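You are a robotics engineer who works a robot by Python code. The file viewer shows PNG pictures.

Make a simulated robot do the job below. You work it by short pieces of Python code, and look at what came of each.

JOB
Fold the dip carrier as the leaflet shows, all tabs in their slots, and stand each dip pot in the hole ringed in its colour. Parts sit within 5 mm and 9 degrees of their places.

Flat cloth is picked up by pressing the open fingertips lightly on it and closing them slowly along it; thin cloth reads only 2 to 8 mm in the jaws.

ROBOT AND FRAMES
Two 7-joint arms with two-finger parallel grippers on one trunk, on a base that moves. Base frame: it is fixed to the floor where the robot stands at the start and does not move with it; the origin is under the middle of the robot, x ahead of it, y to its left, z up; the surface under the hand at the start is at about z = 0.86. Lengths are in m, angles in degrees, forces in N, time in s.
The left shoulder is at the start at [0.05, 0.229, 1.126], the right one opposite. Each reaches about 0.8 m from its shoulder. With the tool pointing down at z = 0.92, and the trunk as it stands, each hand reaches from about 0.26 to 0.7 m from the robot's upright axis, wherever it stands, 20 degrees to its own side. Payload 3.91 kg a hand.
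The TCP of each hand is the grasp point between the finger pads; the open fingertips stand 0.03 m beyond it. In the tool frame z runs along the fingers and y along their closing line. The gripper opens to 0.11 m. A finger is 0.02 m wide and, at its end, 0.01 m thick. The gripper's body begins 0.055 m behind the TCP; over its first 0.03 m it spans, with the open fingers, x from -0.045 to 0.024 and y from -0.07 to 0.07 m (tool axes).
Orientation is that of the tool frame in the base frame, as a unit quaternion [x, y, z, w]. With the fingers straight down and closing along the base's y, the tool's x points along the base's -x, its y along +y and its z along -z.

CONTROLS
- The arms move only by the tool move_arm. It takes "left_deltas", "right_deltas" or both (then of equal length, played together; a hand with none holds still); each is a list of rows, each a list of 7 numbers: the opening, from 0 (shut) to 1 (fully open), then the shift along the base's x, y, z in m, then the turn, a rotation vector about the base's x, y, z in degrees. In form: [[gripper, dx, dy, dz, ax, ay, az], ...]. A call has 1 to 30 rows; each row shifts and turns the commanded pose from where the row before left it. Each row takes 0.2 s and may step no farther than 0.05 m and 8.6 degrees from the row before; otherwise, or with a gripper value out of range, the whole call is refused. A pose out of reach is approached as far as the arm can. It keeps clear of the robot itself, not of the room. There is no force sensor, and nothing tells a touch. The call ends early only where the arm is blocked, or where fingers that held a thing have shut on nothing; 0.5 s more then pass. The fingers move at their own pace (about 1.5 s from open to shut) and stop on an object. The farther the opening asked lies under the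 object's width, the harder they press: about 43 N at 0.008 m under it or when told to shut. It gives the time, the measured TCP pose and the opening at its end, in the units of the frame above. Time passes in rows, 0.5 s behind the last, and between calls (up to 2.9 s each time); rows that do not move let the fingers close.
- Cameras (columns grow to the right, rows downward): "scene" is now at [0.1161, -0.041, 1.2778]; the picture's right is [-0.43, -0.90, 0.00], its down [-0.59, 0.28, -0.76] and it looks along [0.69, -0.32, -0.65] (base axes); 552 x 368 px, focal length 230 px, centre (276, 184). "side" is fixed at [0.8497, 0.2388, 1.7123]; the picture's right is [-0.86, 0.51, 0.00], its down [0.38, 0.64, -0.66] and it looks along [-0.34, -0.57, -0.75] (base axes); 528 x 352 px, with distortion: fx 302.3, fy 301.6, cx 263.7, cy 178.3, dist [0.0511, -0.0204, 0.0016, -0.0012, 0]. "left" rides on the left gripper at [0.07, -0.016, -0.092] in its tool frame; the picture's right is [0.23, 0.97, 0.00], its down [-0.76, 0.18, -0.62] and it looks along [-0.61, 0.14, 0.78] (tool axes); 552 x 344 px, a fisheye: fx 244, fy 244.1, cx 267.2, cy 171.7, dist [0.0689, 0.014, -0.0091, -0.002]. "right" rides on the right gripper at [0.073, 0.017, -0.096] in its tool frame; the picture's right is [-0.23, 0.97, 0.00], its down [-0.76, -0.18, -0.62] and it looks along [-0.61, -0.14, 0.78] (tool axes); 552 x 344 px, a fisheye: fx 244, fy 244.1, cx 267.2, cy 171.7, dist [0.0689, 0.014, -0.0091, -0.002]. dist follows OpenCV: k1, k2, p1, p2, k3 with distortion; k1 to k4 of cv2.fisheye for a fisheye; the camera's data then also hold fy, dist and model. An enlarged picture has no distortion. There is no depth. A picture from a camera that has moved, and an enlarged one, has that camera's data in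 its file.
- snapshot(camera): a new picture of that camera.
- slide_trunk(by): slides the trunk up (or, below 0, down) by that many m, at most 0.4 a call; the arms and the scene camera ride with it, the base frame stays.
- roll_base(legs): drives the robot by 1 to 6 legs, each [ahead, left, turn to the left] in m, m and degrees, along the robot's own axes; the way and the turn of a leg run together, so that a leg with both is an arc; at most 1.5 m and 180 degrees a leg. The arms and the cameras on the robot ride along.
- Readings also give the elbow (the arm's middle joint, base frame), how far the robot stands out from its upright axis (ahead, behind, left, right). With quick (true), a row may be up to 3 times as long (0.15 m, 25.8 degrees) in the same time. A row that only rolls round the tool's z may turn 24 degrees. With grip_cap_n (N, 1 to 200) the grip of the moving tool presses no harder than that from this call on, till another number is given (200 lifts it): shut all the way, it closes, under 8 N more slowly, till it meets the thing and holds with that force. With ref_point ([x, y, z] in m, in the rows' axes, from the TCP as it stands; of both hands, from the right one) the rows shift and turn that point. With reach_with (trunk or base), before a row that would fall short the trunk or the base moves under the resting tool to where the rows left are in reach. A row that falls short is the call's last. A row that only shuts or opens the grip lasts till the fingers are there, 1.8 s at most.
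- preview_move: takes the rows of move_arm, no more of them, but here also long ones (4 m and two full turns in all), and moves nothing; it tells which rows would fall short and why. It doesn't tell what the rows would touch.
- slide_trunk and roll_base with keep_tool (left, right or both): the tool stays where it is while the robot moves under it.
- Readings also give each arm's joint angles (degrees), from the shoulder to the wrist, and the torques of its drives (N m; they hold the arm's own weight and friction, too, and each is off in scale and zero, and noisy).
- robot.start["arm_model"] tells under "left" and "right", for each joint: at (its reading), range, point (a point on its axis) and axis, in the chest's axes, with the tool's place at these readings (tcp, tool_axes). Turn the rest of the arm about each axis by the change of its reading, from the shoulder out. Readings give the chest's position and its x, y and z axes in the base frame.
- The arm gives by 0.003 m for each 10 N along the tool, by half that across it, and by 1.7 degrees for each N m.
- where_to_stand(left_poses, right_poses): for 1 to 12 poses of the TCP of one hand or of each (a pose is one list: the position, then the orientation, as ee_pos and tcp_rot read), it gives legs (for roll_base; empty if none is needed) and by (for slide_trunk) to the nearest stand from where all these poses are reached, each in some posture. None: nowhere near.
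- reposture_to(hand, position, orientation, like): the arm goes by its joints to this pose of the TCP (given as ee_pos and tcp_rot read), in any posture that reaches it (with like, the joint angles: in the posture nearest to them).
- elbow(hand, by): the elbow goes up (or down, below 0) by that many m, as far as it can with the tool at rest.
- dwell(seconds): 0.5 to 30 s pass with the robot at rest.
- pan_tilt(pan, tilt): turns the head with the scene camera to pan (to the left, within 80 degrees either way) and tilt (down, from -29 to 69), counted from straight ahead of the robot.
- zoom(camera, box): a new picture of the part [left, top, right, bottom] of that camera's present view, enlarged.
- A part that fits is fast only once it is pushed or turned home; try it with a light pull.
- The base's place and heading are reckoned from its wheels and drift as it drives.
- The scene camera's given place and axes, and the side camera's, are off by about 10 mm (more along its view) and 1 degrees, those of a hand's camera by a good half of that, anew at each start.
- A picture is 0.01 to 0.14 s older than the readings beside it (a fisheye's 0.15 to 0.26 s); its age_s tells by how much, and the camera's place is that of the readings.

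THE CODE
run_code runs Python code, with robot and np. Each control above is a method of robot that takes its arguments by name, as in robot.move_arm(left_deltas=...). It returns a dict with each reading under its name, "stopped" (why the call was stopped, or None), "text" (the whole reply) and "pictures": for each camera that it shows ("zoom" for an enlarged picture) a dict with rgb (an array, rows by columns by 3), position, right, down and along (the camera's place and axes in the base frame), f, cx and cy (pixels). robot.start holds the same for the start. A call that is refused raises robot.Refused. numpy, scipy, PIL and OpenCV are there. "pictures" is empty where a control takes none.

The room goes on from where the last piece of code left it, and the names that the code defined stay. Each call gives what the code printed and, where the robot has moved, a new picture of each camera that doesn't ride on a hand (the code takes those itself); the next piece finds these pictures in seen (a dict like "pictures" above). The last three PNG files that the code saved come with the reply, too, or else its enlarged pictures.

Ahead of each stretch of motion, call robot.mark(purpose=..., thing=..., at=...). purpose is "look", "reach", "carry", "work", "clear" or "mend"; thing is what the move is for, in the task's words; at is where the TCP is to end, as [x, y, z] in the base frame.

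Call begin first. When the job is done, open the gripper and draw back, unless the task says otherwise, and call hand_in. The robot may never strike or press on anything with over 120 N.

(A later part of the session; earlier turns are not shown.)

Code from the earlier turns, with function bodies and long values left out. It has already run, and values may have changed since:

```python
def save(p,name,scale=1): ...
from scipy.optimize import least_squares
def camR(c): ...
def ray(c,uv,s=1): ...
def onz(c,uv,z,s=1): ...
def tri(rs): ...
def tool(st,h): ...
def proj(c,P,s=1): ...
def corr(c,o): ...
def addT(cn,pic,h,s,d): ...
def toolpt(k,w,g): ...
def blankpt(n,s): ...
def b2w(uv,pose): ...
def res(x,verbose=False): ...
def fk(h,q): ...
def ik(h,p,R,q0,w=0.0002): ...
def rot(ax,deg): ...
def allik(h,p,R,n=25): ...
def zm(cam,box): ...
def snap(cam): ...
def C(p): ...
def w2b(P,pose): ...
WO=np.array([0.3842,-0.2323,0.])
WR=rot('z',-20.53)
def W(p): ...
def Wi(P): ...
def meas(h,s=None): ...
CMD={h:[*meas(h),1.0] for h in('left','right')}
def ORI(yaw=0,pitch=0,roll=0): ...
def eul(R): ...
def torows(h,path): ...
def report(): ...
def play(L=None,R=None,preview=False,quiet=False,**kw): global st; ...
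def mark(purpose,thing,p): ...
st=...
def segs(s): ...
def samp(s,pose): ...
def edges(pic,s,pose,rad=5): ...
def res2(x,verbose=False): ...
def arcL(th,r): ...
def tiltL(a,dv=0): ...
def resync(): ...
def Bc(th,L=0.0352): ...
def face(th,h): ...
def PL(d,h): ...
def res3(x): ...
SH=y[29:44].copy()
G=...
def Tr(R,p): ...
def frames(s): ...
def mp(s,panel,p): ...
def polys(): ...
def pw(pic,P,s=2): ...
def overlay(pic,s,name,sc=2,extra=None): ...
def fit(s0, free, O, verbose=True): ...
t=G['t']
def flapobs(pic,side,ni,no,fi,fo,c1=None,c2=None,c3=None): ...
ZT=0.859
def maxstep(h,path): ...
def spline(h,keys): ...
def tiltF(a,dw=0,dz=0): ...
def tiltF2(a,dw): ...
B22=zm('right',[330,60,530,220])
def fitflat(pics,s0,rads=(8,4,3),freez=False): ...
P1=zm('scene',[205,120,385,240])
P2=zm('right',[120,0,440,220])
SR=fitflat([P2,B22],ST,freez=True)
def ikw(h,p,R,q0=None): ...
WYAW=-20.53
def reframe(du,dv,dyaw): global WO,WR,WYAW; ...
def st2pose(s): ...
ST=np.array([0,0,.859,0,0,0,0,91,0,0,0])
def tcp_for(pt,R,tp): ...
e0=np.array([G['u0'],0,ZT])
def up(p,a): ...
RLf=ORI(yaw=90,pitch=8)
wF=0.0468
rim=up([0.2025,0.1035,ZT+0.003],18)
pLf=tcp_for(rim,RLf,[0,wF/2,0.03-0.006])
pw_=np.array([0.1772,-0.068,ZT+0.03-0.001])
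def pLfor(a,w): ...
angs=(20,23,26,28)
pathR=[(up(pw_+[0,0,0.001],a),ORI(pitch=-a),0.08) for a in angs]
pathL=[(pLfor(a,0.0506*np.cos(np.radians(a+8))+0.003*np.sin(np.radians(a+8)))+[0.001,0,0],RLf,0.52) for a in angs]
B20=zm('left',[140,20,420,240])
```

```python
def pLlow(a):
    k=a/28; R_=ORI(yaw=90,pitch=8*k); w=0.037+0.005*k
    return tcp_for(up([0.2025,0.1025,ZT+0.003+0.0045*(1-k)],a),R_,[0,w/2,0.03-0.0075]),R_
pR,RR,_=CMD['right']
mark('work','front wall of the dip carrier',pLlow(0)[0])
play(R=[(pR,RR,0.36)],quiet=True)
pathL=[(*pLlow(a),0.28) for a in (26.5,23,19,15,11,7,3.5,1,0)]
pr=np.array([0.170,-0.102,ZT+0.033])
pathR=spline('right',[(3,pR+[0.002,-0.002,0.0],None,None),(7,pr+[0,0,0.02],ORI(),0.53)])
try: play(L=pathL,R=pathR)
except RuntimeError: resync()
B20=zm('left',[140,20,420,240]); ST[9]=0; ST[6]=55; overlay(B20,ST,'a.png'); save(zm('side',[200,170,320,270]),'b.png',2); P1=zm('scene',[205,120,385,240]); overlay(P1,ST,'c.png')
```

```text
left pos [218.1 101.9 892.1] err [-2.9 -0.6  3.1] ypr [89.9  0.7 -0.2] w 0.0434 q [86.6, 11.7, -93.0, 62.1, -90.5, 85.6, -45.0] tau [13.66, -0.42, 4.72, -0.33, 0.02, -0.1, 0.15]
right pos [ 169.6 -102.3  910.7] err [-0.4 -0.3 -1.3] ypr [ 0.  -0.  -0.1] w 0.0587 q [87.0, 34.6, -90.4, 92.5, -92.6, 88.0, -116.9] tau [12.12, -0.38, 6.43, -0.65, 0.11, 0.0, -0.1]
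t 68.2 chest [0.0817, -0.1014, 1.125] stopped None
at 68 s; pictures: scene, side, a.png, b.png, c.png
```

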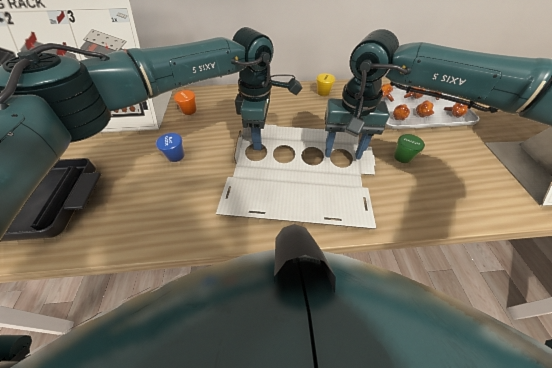

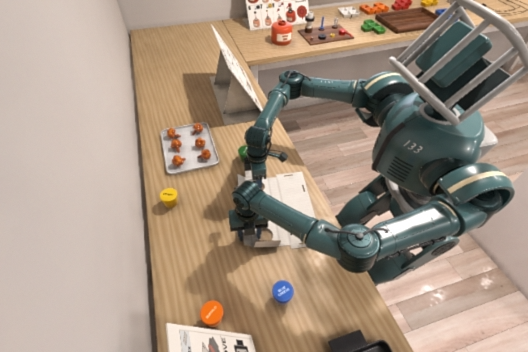

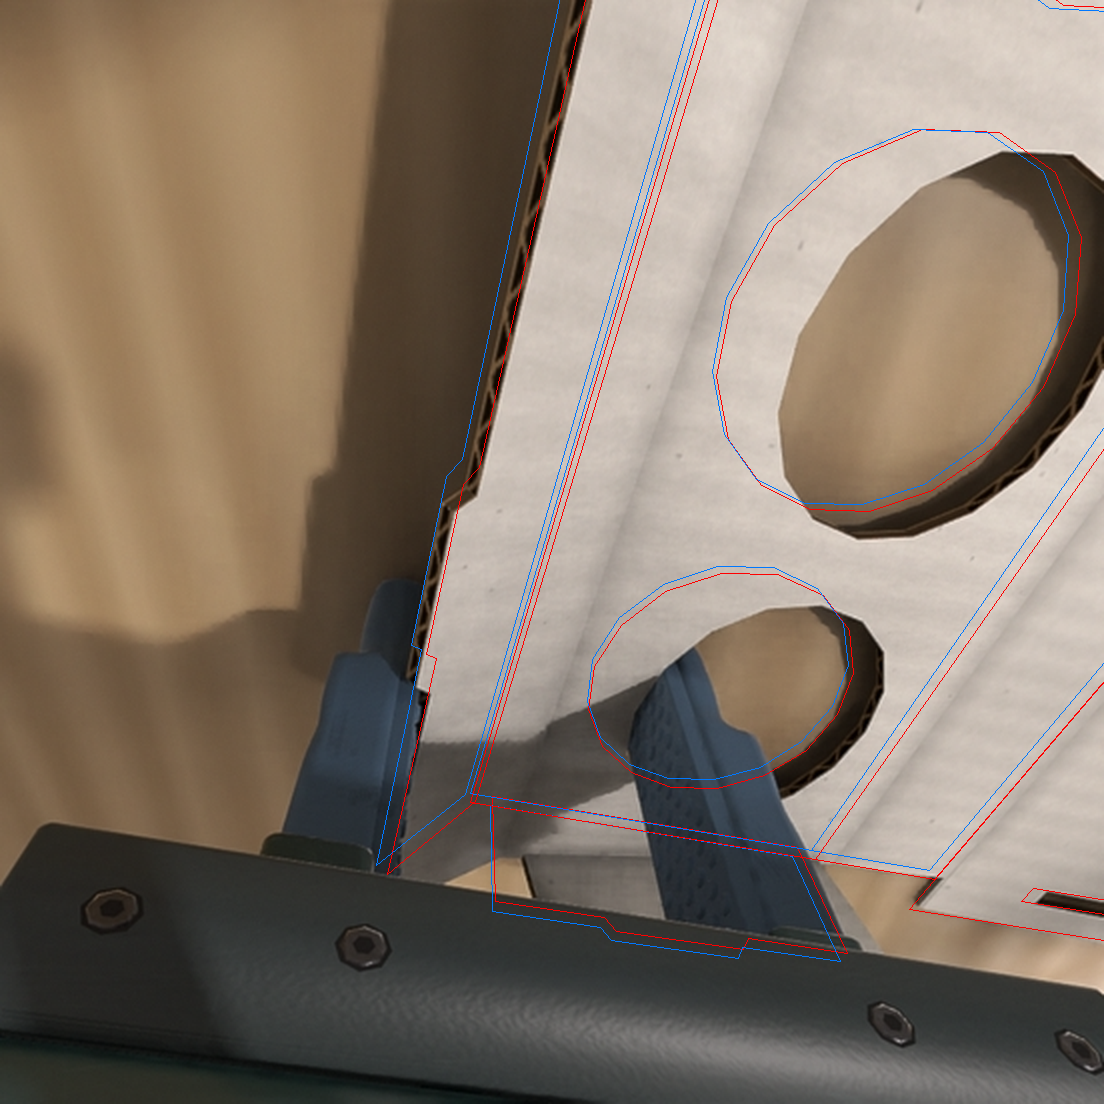

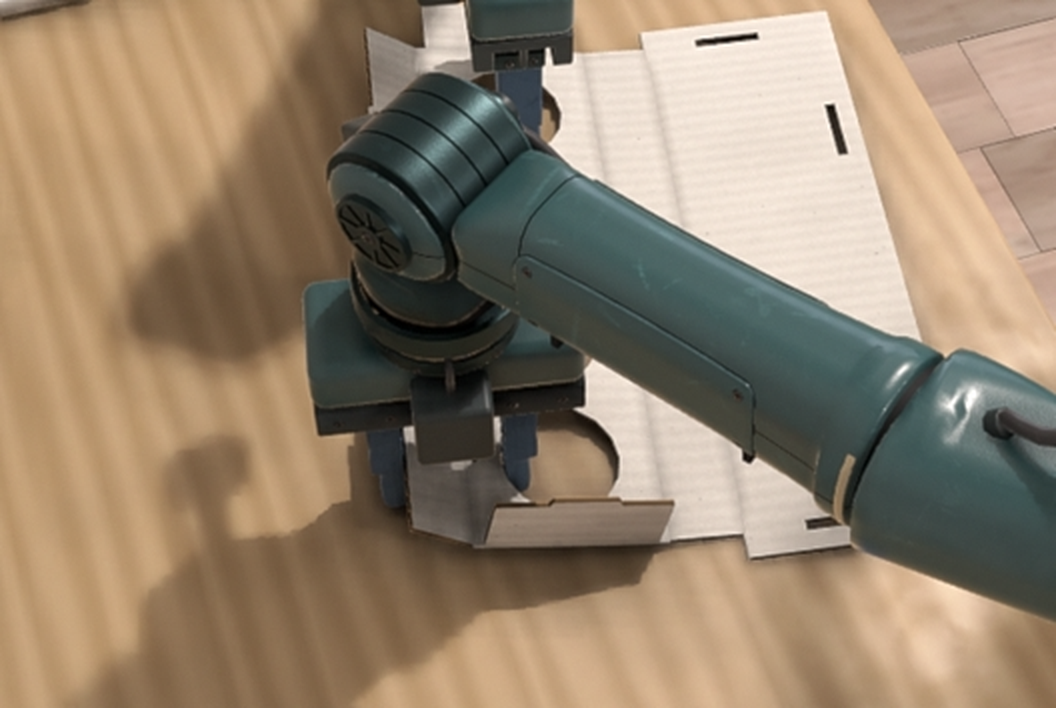

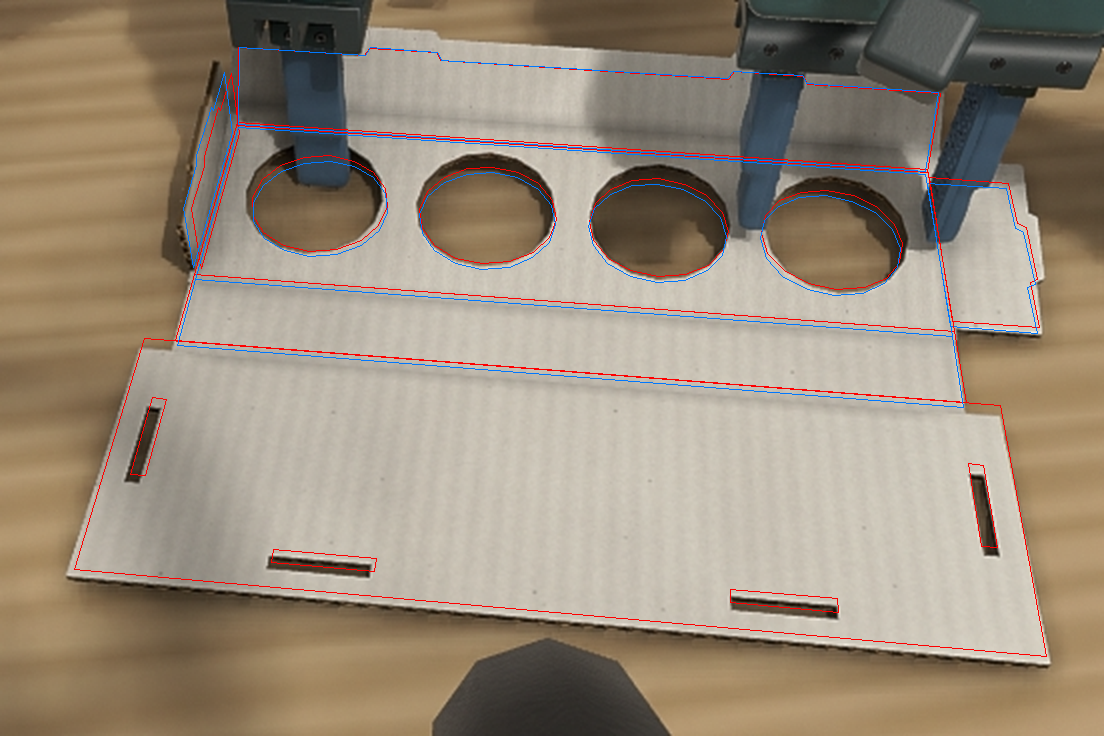

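```python
g=G
def corners(pic,**k):
    D=dict(BNL=('base',(g['u0'],g['hb'],t)),BNR=('base',(g['u0'],-g['hb'],t)),BFL=('base',(.1,g['hb'],t)),BFR=('base',(.1,-g['hb'],t)))
    for s_,sg in(('L',1),('R',-1)):
        for z_,zz in(('i',t),('o',0)):
            D[s_+'N'+z_]=(s_,(g['f1'],sg*g['hf'],zz)); D[s_+'F'+z_]=(s_,(g['f2'],sg*g['hf'],zz)); D['W'+s_+z_]=('front',(g['ue'],sg*g['hw'],zz))
            for j,(a,b) in enumerate([(g['ue'],.091),(g['utab'],.089),(g['utab'],.061),(g['ue'],.059)]): D['T'+s_+str(j+1)+z_]=('front',(a,sg*b,zz))
    return [(pic,*D[n],uv) for n,uv in k.items()]
O=corners(P1,BNL=(67,575),BNR=(1050,661),BFL=(141,348),BFR=(1003,414),RNi=(1041,334),RFi=(1018,168),LFi=(221,62),TL2i=(374,27),TL3i=(436,31))
O+=corners(B20,TL1i=(428,694),TL4i=(478,495))
ST=fit(ST,[0,1,3,4,5,6,9],O)
overlay(B20,ST,'a.png')
```

```text
state [ -2.7   0.2 859. ] [-0.   3.6  6.9 36.2 91.   0.  -1.2  0. ] res [ 5.  2. -3.  3.  2. -2. -4. -1. -0. -0.  2. -1.  3.  1. -6.  0.  0.  0.  2.  0. -2. -1.]
at 68 s; pictures: a.png
```

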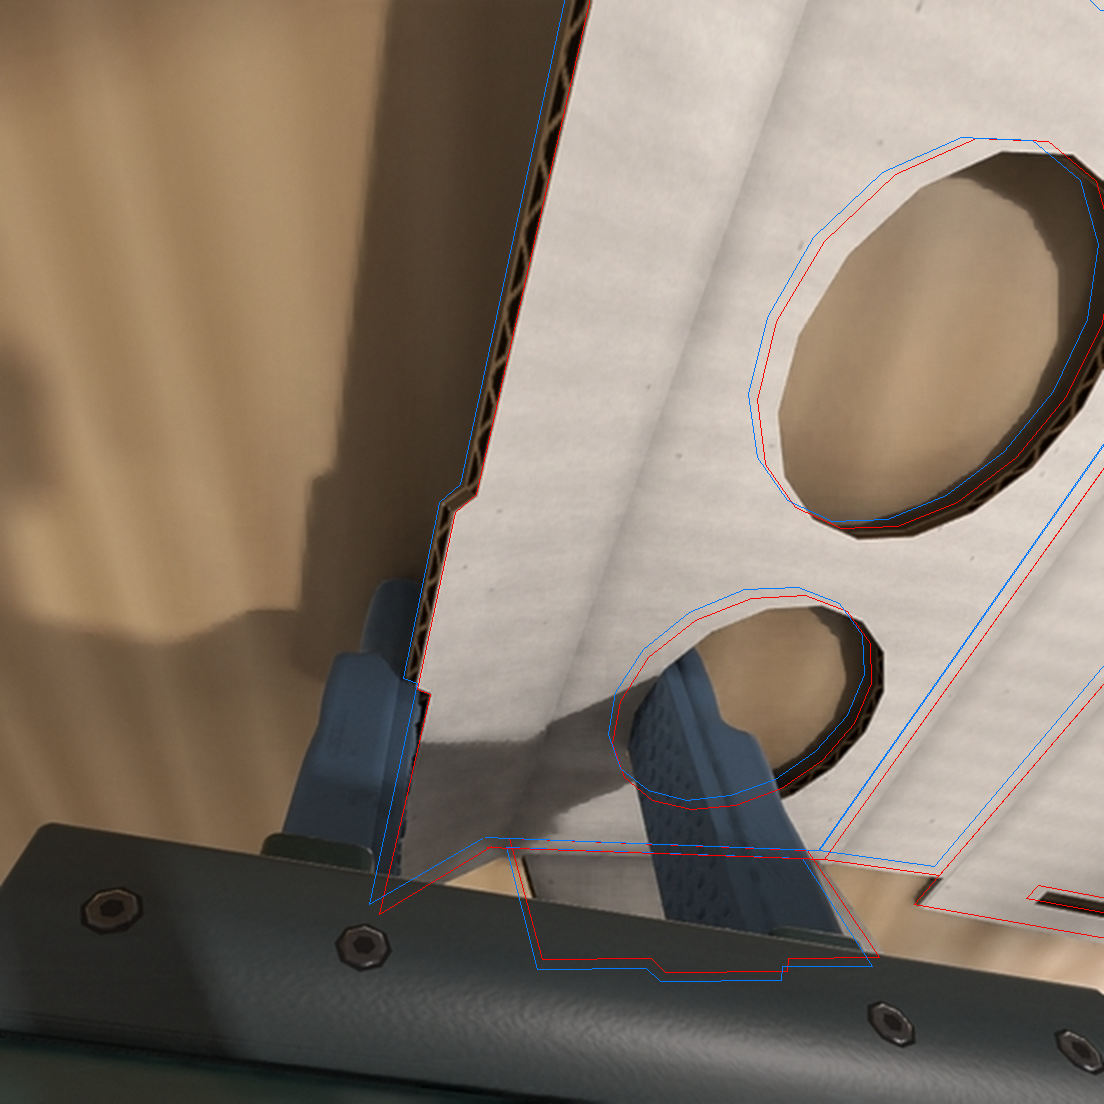

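```python
def pT(a):
    w=np.interp(a,[0,10,20,30,40,45],[.0434,.0417,.0395,.0369,.0339,.0324]); R_=ORI(yaw=90,pitch=-a); r=np.radians(a)
    return tcp_for([0.1993,0.1025,ZT+0.014*np.cos(r)+0.010*np.sin(r)],R_,[0,w/2,0.016]),R_
path=[(*pT(a),0.28 if a<25 else 0.25) for a in (3,10,18,26,34,41,45)]
mark('work','front wall of the dip carrier',path[-1][0])
play(L=path,preview=True)
try: play(L=path)
except RuntimeError: resync()
B20=zm('left',[140,20,420,240]); save(B20,'a.png',2); B21=zm('side',[200,170,320,270]); save(B21,'b.png',2); B22=zm('right',[300,60,540,240]); save(B22,'c.png',2)
```

```text
every row is in reach
left pos [194.6 101.6 902.3] err [-4.8 -0.9  3.6] ypr [ 90.3 -44.8   0. ] w 0.0401 q [87.4, 27.0, -103.5, 106.1, -142.9, 69.8, -0.8] tau [11.15, -0.89, 4.81, -1.41, -0.44, -0.27, -0.06]
right pos [ 168.7 -101.7  911.9] err [-1.3  0.3 -0.1] ypr [ 0.3 -0.1  0.2] w 0.0585 q [87.0, 34.7, -90.3, 92.6, -92.5, 87.9, -117.0] tau [11.71, 0.17, 6.14, -0.99, -0.28, -0.08, -0.01]
t 70.2 chest [0.081, -0.1013, 1.1261] stopped None
at 70 s; pictures: scene, side, a.png, b.png, c.png
```

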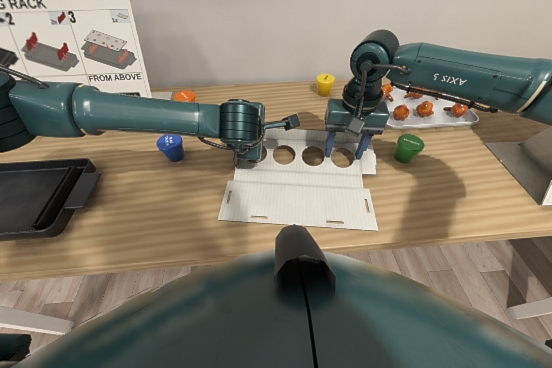

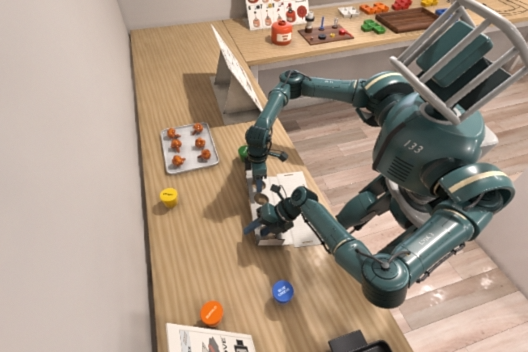

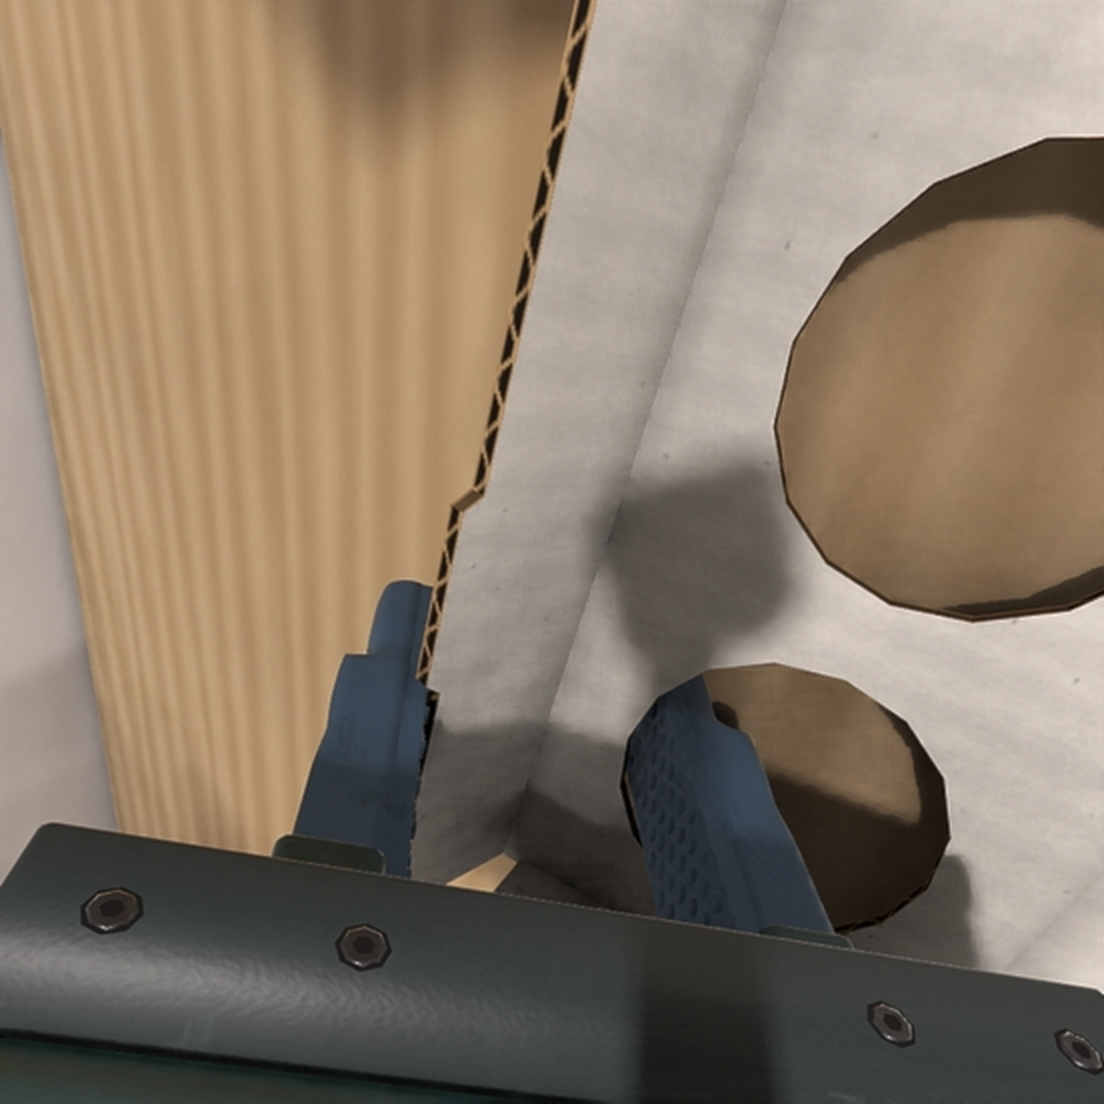

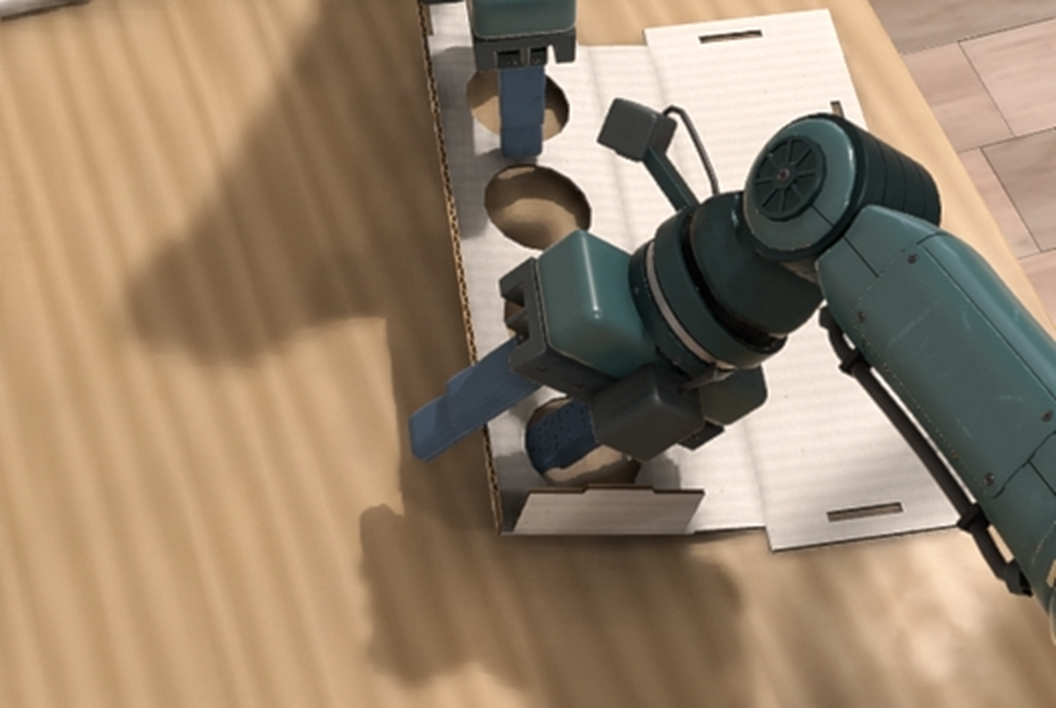

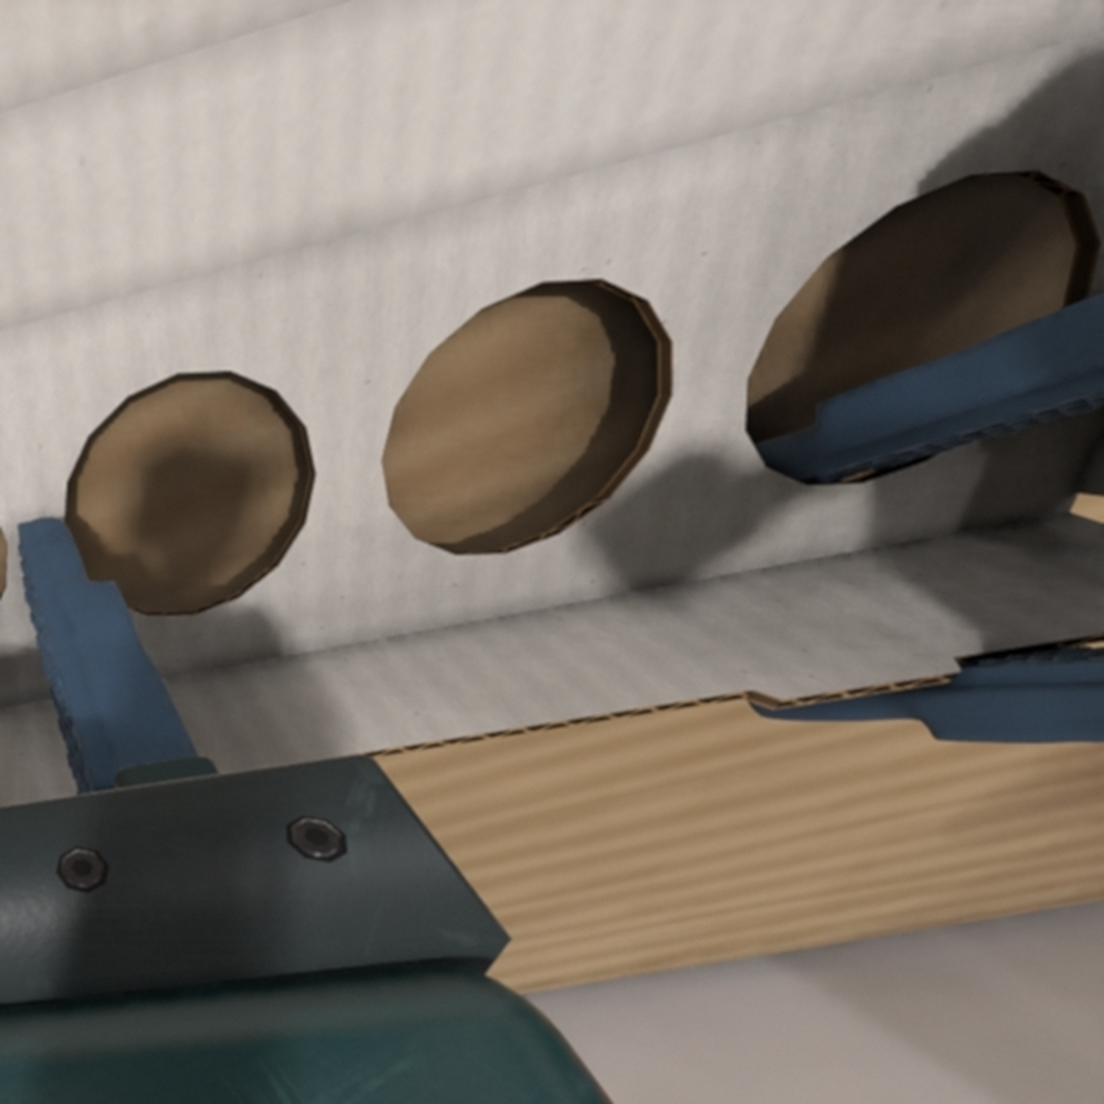

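```python
p0,R0,_=CMD['left']; yv=R0[:,1]; zv=R0[:,2]
RS=ORI(yaw=90,roll=-25); wS=0.04
def PF(d,h,u_h=0.2213): return tcp_for([u_h+d,0.075,ZT+h],RS,[0,-wS/2,0.03])   # far pad's lower edge, middle
mark('reach','front wall of the dip carrier',PF(0.035,0.045))
pathL=spline('left',[(2,p0-yv*0.011+[0,0,0.001],None,0.55),(4,p0-yv*0.012-zv*0.034+[0,0,0.012],ORI(yaw=90,pitch=-36),None),(6,PF(0.035,0.045),RS,wS/0.11)])
pathR=spline('right',[(3,CMD['right'][0]+[0,0,0.003],None,None),(8,[0.166,-0.068,ZT+0.033+0.015],ORI(),1.0)])
try: play(L=pathL,R=pathR,grip_cap_n=200)
except RuntimeError: resync()
P1=zm('scene',[205,120,385,240]); ST[[4,5,9]]=0; ST[6]=33; overlay(P1,ST,'a.png')
B20=zm('left',[140,20,420,240]); overlay(B20,ST,'b.png'); B21=zm('side',[200,170,320,270]); overlay(B21,ST,'c.png')
```

```text
left pos [232.7  86.  934.2] err [-3.6 -1.7  3. ] ypr [ 90.2   0.  -25.2] w 0.0401 q [83.9, 18.6, -82.9, 62.5, -77.4, 76.6, -53.7] tau [15.95, -0.67, 6.45, -0.48, 0.47, -0.04, 0.12]
right pos [168.1 -68.  904.9] err [ 2.1  0.  -2.1] ypr [ 0.  0. -0.] w 0.11 q [86.4, 29.3, -90.5, 90.3, -93.1, 87.7, -113.7] tau [12.92, 0.3, 6.52, -0.13, 0.11, 0.08, -0.08]
t 73.3 chest [0.0821, -0.1006, 1.1275] stopped None
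at 73 s; pictures: scene, side, a.png, b.png, c.png
```

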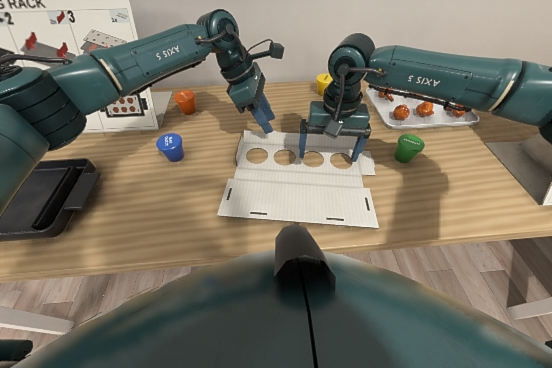

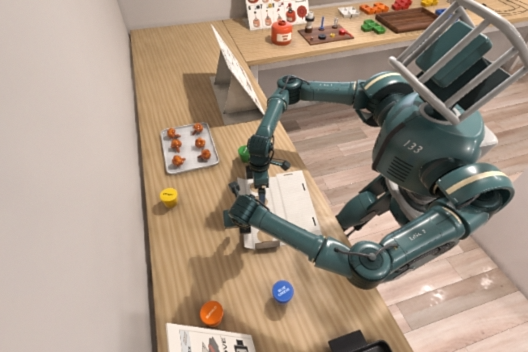

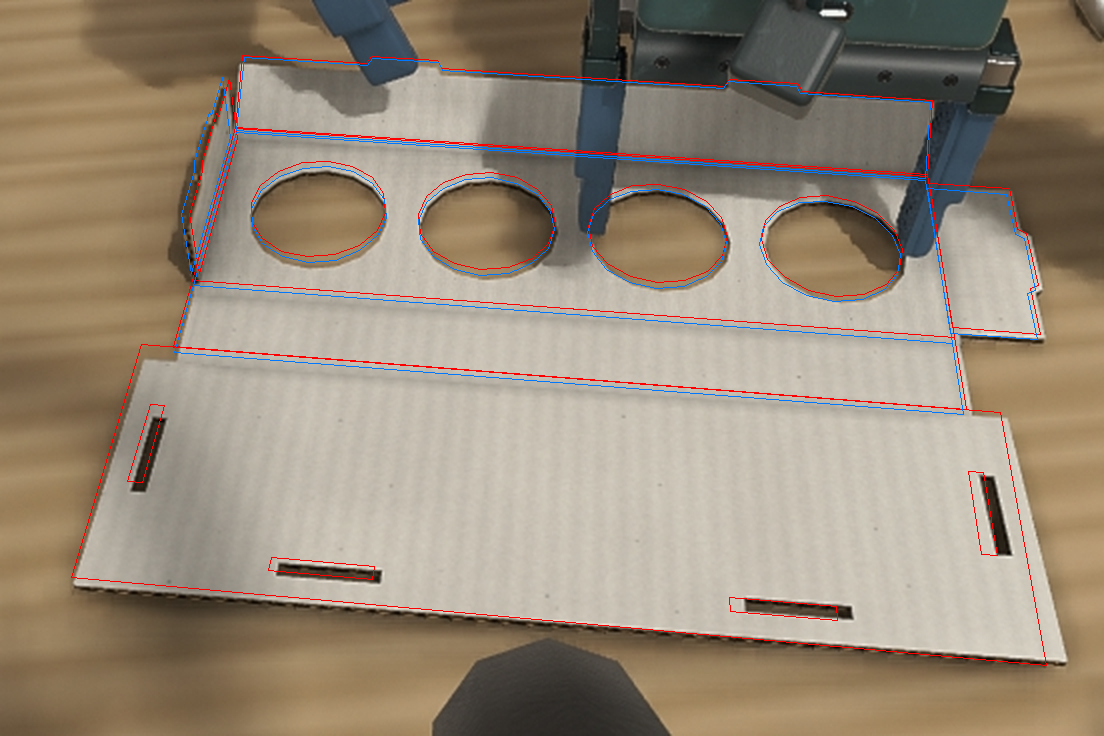

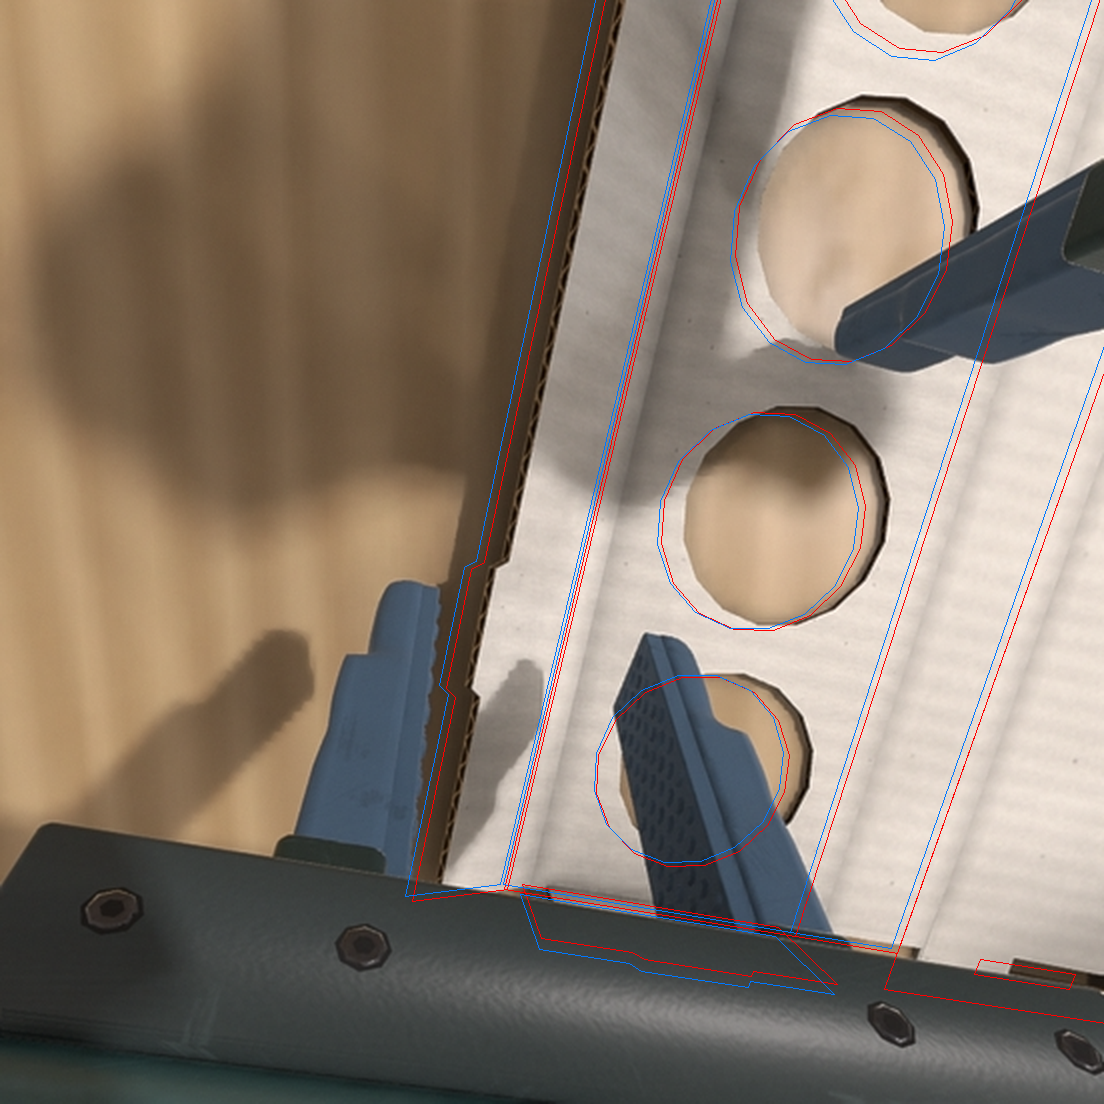

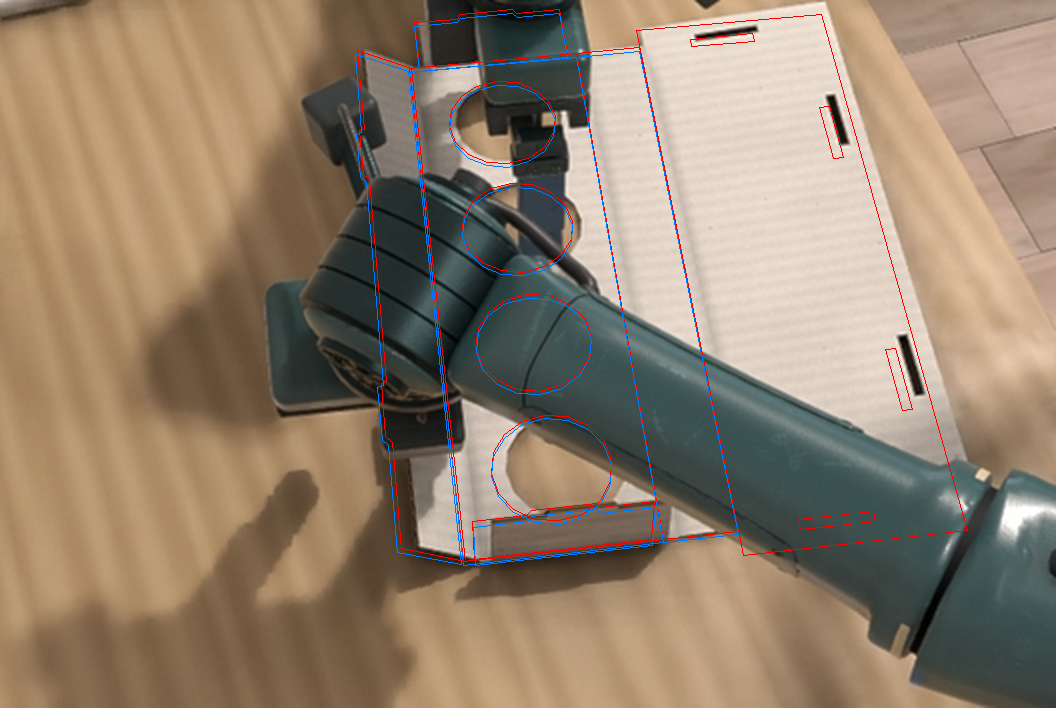

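```python
CMD['left'][0]=CMD['left'][0]+np.array([-.003,-.001,.0017]); CMD['right'][0]=CMD['right'][0]+np.array([.0007,0,-.001])
s0=ST.copy(); s0[[0,1,3]]=[-.004,-.004,0.8]
ST=fitflat([P1],s0); SLf=fitflat([B20],ST,rads=(10,5,3),freez=True)
SLf=fit(SLf,[6],corners(B20,TL1i=(480,697),TL4i=(509,562),TL3i=(494,568)))
ST[6]=SLf[6]
reframe(ST[0],ST[1],ST[3]); ST[[0,1,3]]=0
pr=np.array([0.166,-0.068,ZT+0.033-0.014])
mark('reach','front wall of the dip carrier',PF(0.036,0.010))
play(R=spline('right',[(3,pr+[0,0,0.017],ORI(),None),(3,pr,None,None)]),L=spline('left',[(3,PF(0.039,0.027),RS,None),(3,PF(0.036,0.010),RS,None)]))
P1=zm('scene',[205,120,385,240]); ST=fitflat([P1],ST); overlay(P1,ST,'a.png')
B20=zm('left',[140,20,420,240]); SLf=fitflat([B20],ST,rads=(10,5,3),freez=True); overlay(B20,SLf,'b.png')
```

```text
flat fit [ -3.3  -3.4 859. ] 0.75 86 0.17
flat fit [ -6.8  -4.  861.8] 0.53 30 0.3
state [ -6.8  -4.  861.8] [ 0.5  0.   0.  33.4 91.   0.   0.   0. ] res [-0. -0. -1. -2.  2. -2.]
left pos [237.9  88.9 895.8] err [ 0.6  1.2 -0.4] ypr [ 90.   -0.1 -25.1] w 0.0402 q [80.4, 18.2, -83.9, 61.0, -79.0, 73.2, -55.4] tau [16.03, -1.04, 6.26, -0.52, 0.4, -0.17, 0.1]
right pos [165.3 -68.6 892.8] err [-0.7 -0.6 14.8] ypr [-0.1 -0.4 -0. ] w 0.1099 q [85.0, 29.6, -91.2, 90.6, -94.5, 86.4, -114.1] tau [2.49, -1.27, -0.56, -0.96, -0.27, -1.24, -0.03]
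t 75.3 chest [0.0799, -0.1009, 1.1272] stopped None
flat fit [  1.1   0.2 859. ] 0.03 73 0.09
flat fit [ -2.6   1.6 857.5] -0.1 33 0.07
at 75 s; pictures: scene, side, a.png, b.png
```

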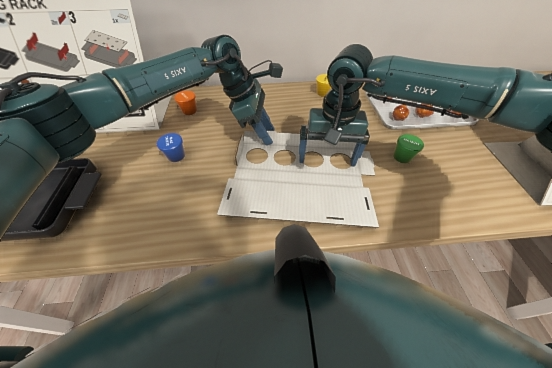

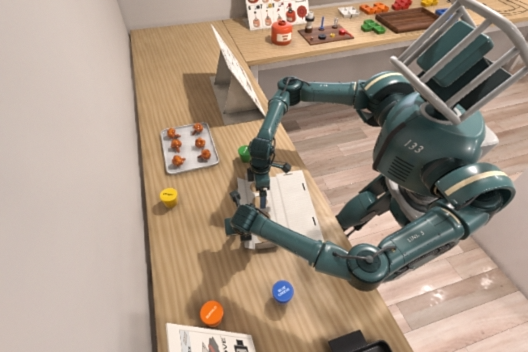

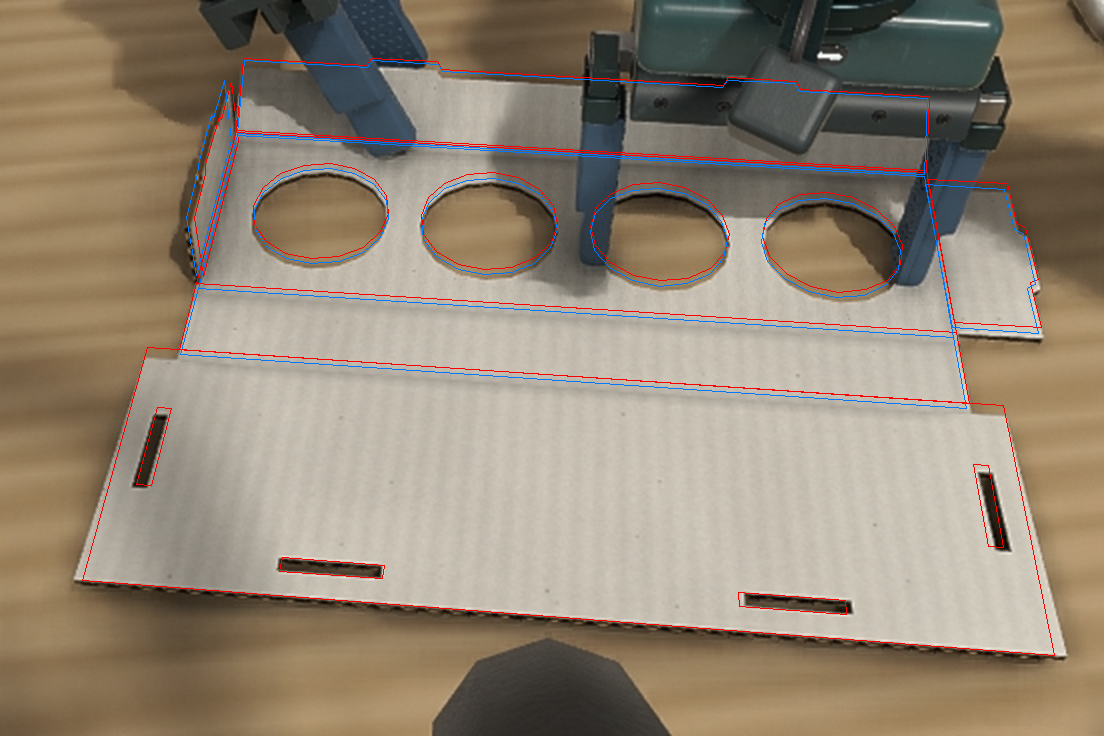

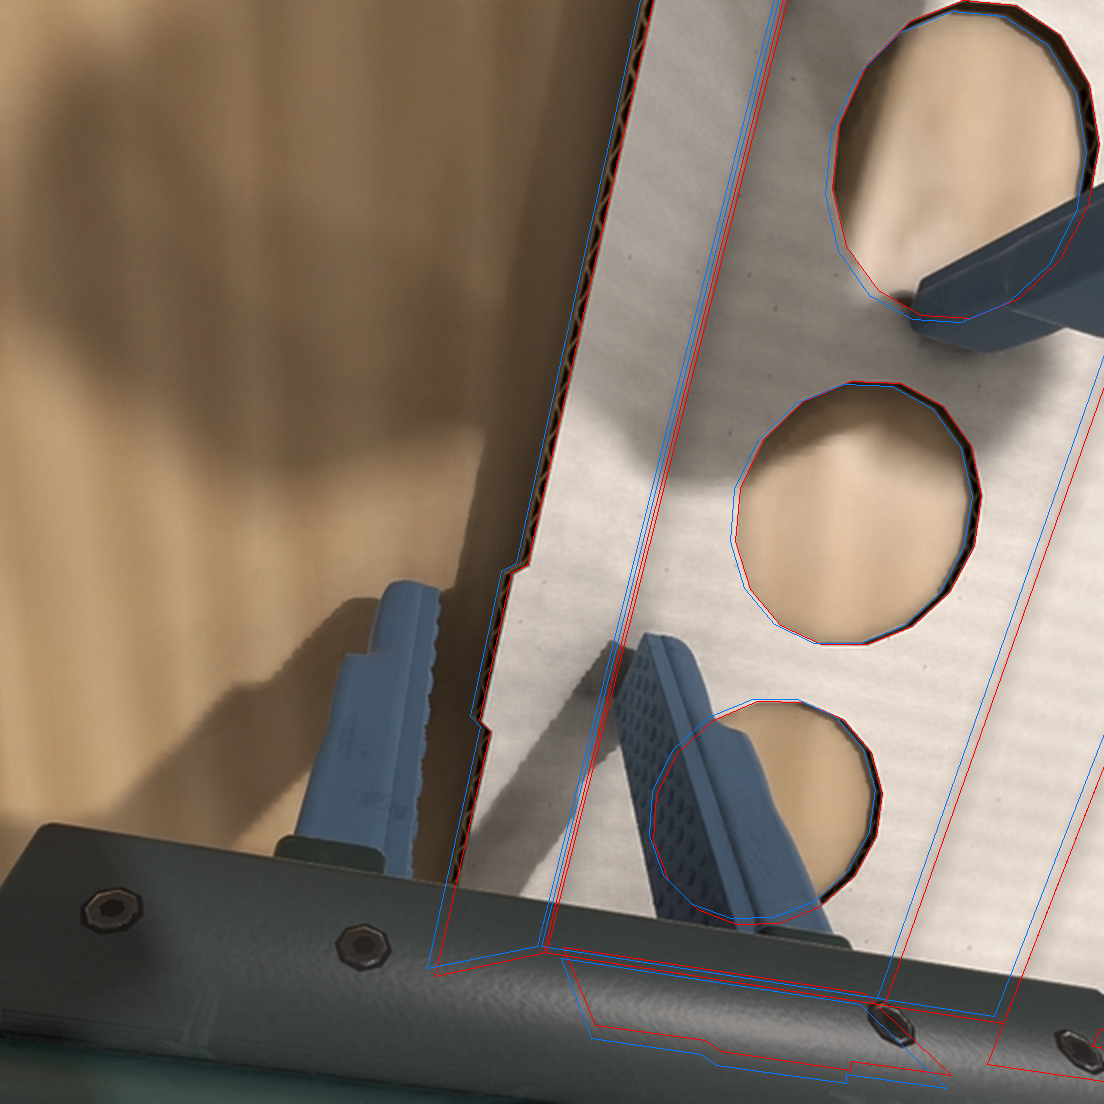

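```python
UH=0.2183; gS=wS/0.11
path=[(PF(0.032,0.013,UH),RS,gS)]
for a in (36,46,58,72,86):
    b=Bc(a,0.0353); path.append((PF(b[0]-0.001,b[1]-0.0055,UH),RS,gS))
for a,r_ in ((102,.0255),(116,.025),(126,.0248)):
    b=Bc(a,r_); path.append((PF(b[0],b[1]+0.0042,UH),RS,gS))
mark('work','front wall of the dip carrier',path[-1][0])
play(L=path)
P1=zm('scene',[205,120,385,240]); ST=SLf.copy(); ST[2]=.859; ST[6]=122; overlay(P1,ST,'a.png')
B20=zm('left',[140,20,420,240]); overlay(B20,ST,'b.png'); B19=zm('scene',[200,125,292,186]); save(B19,'c.png',2)
```

```text
left pos [190.4  91.  918.6] err [5.4 3.4 5.8] ypr [ 89.9  -1.7 -25.4] w 0.0413 q [82.8, 27.2, -85.8, 80.5, -80.1, 70.0, -44.1] tau [9.66, -2.34, 2.91, 2.68, 1.72, 1.48, 0.29]
right pos [165.2 -67.4 892.5] err [-0.8  0.6 14.5] ypr [ 0.8 -0.2  0. ] w 0.1099 q [85.0, 29.5, -91.2, 90.7, -94.4, 86.4, -114.9] tau [1.87, -0.47, -0.81, -1.47, -0.4, -1.38, 0.4]
t 77.4 chest [0.08, -0.1008, 1.1267] stopped None
at 78 s; pictures: scene, side, a.png, b.png, c.png
```

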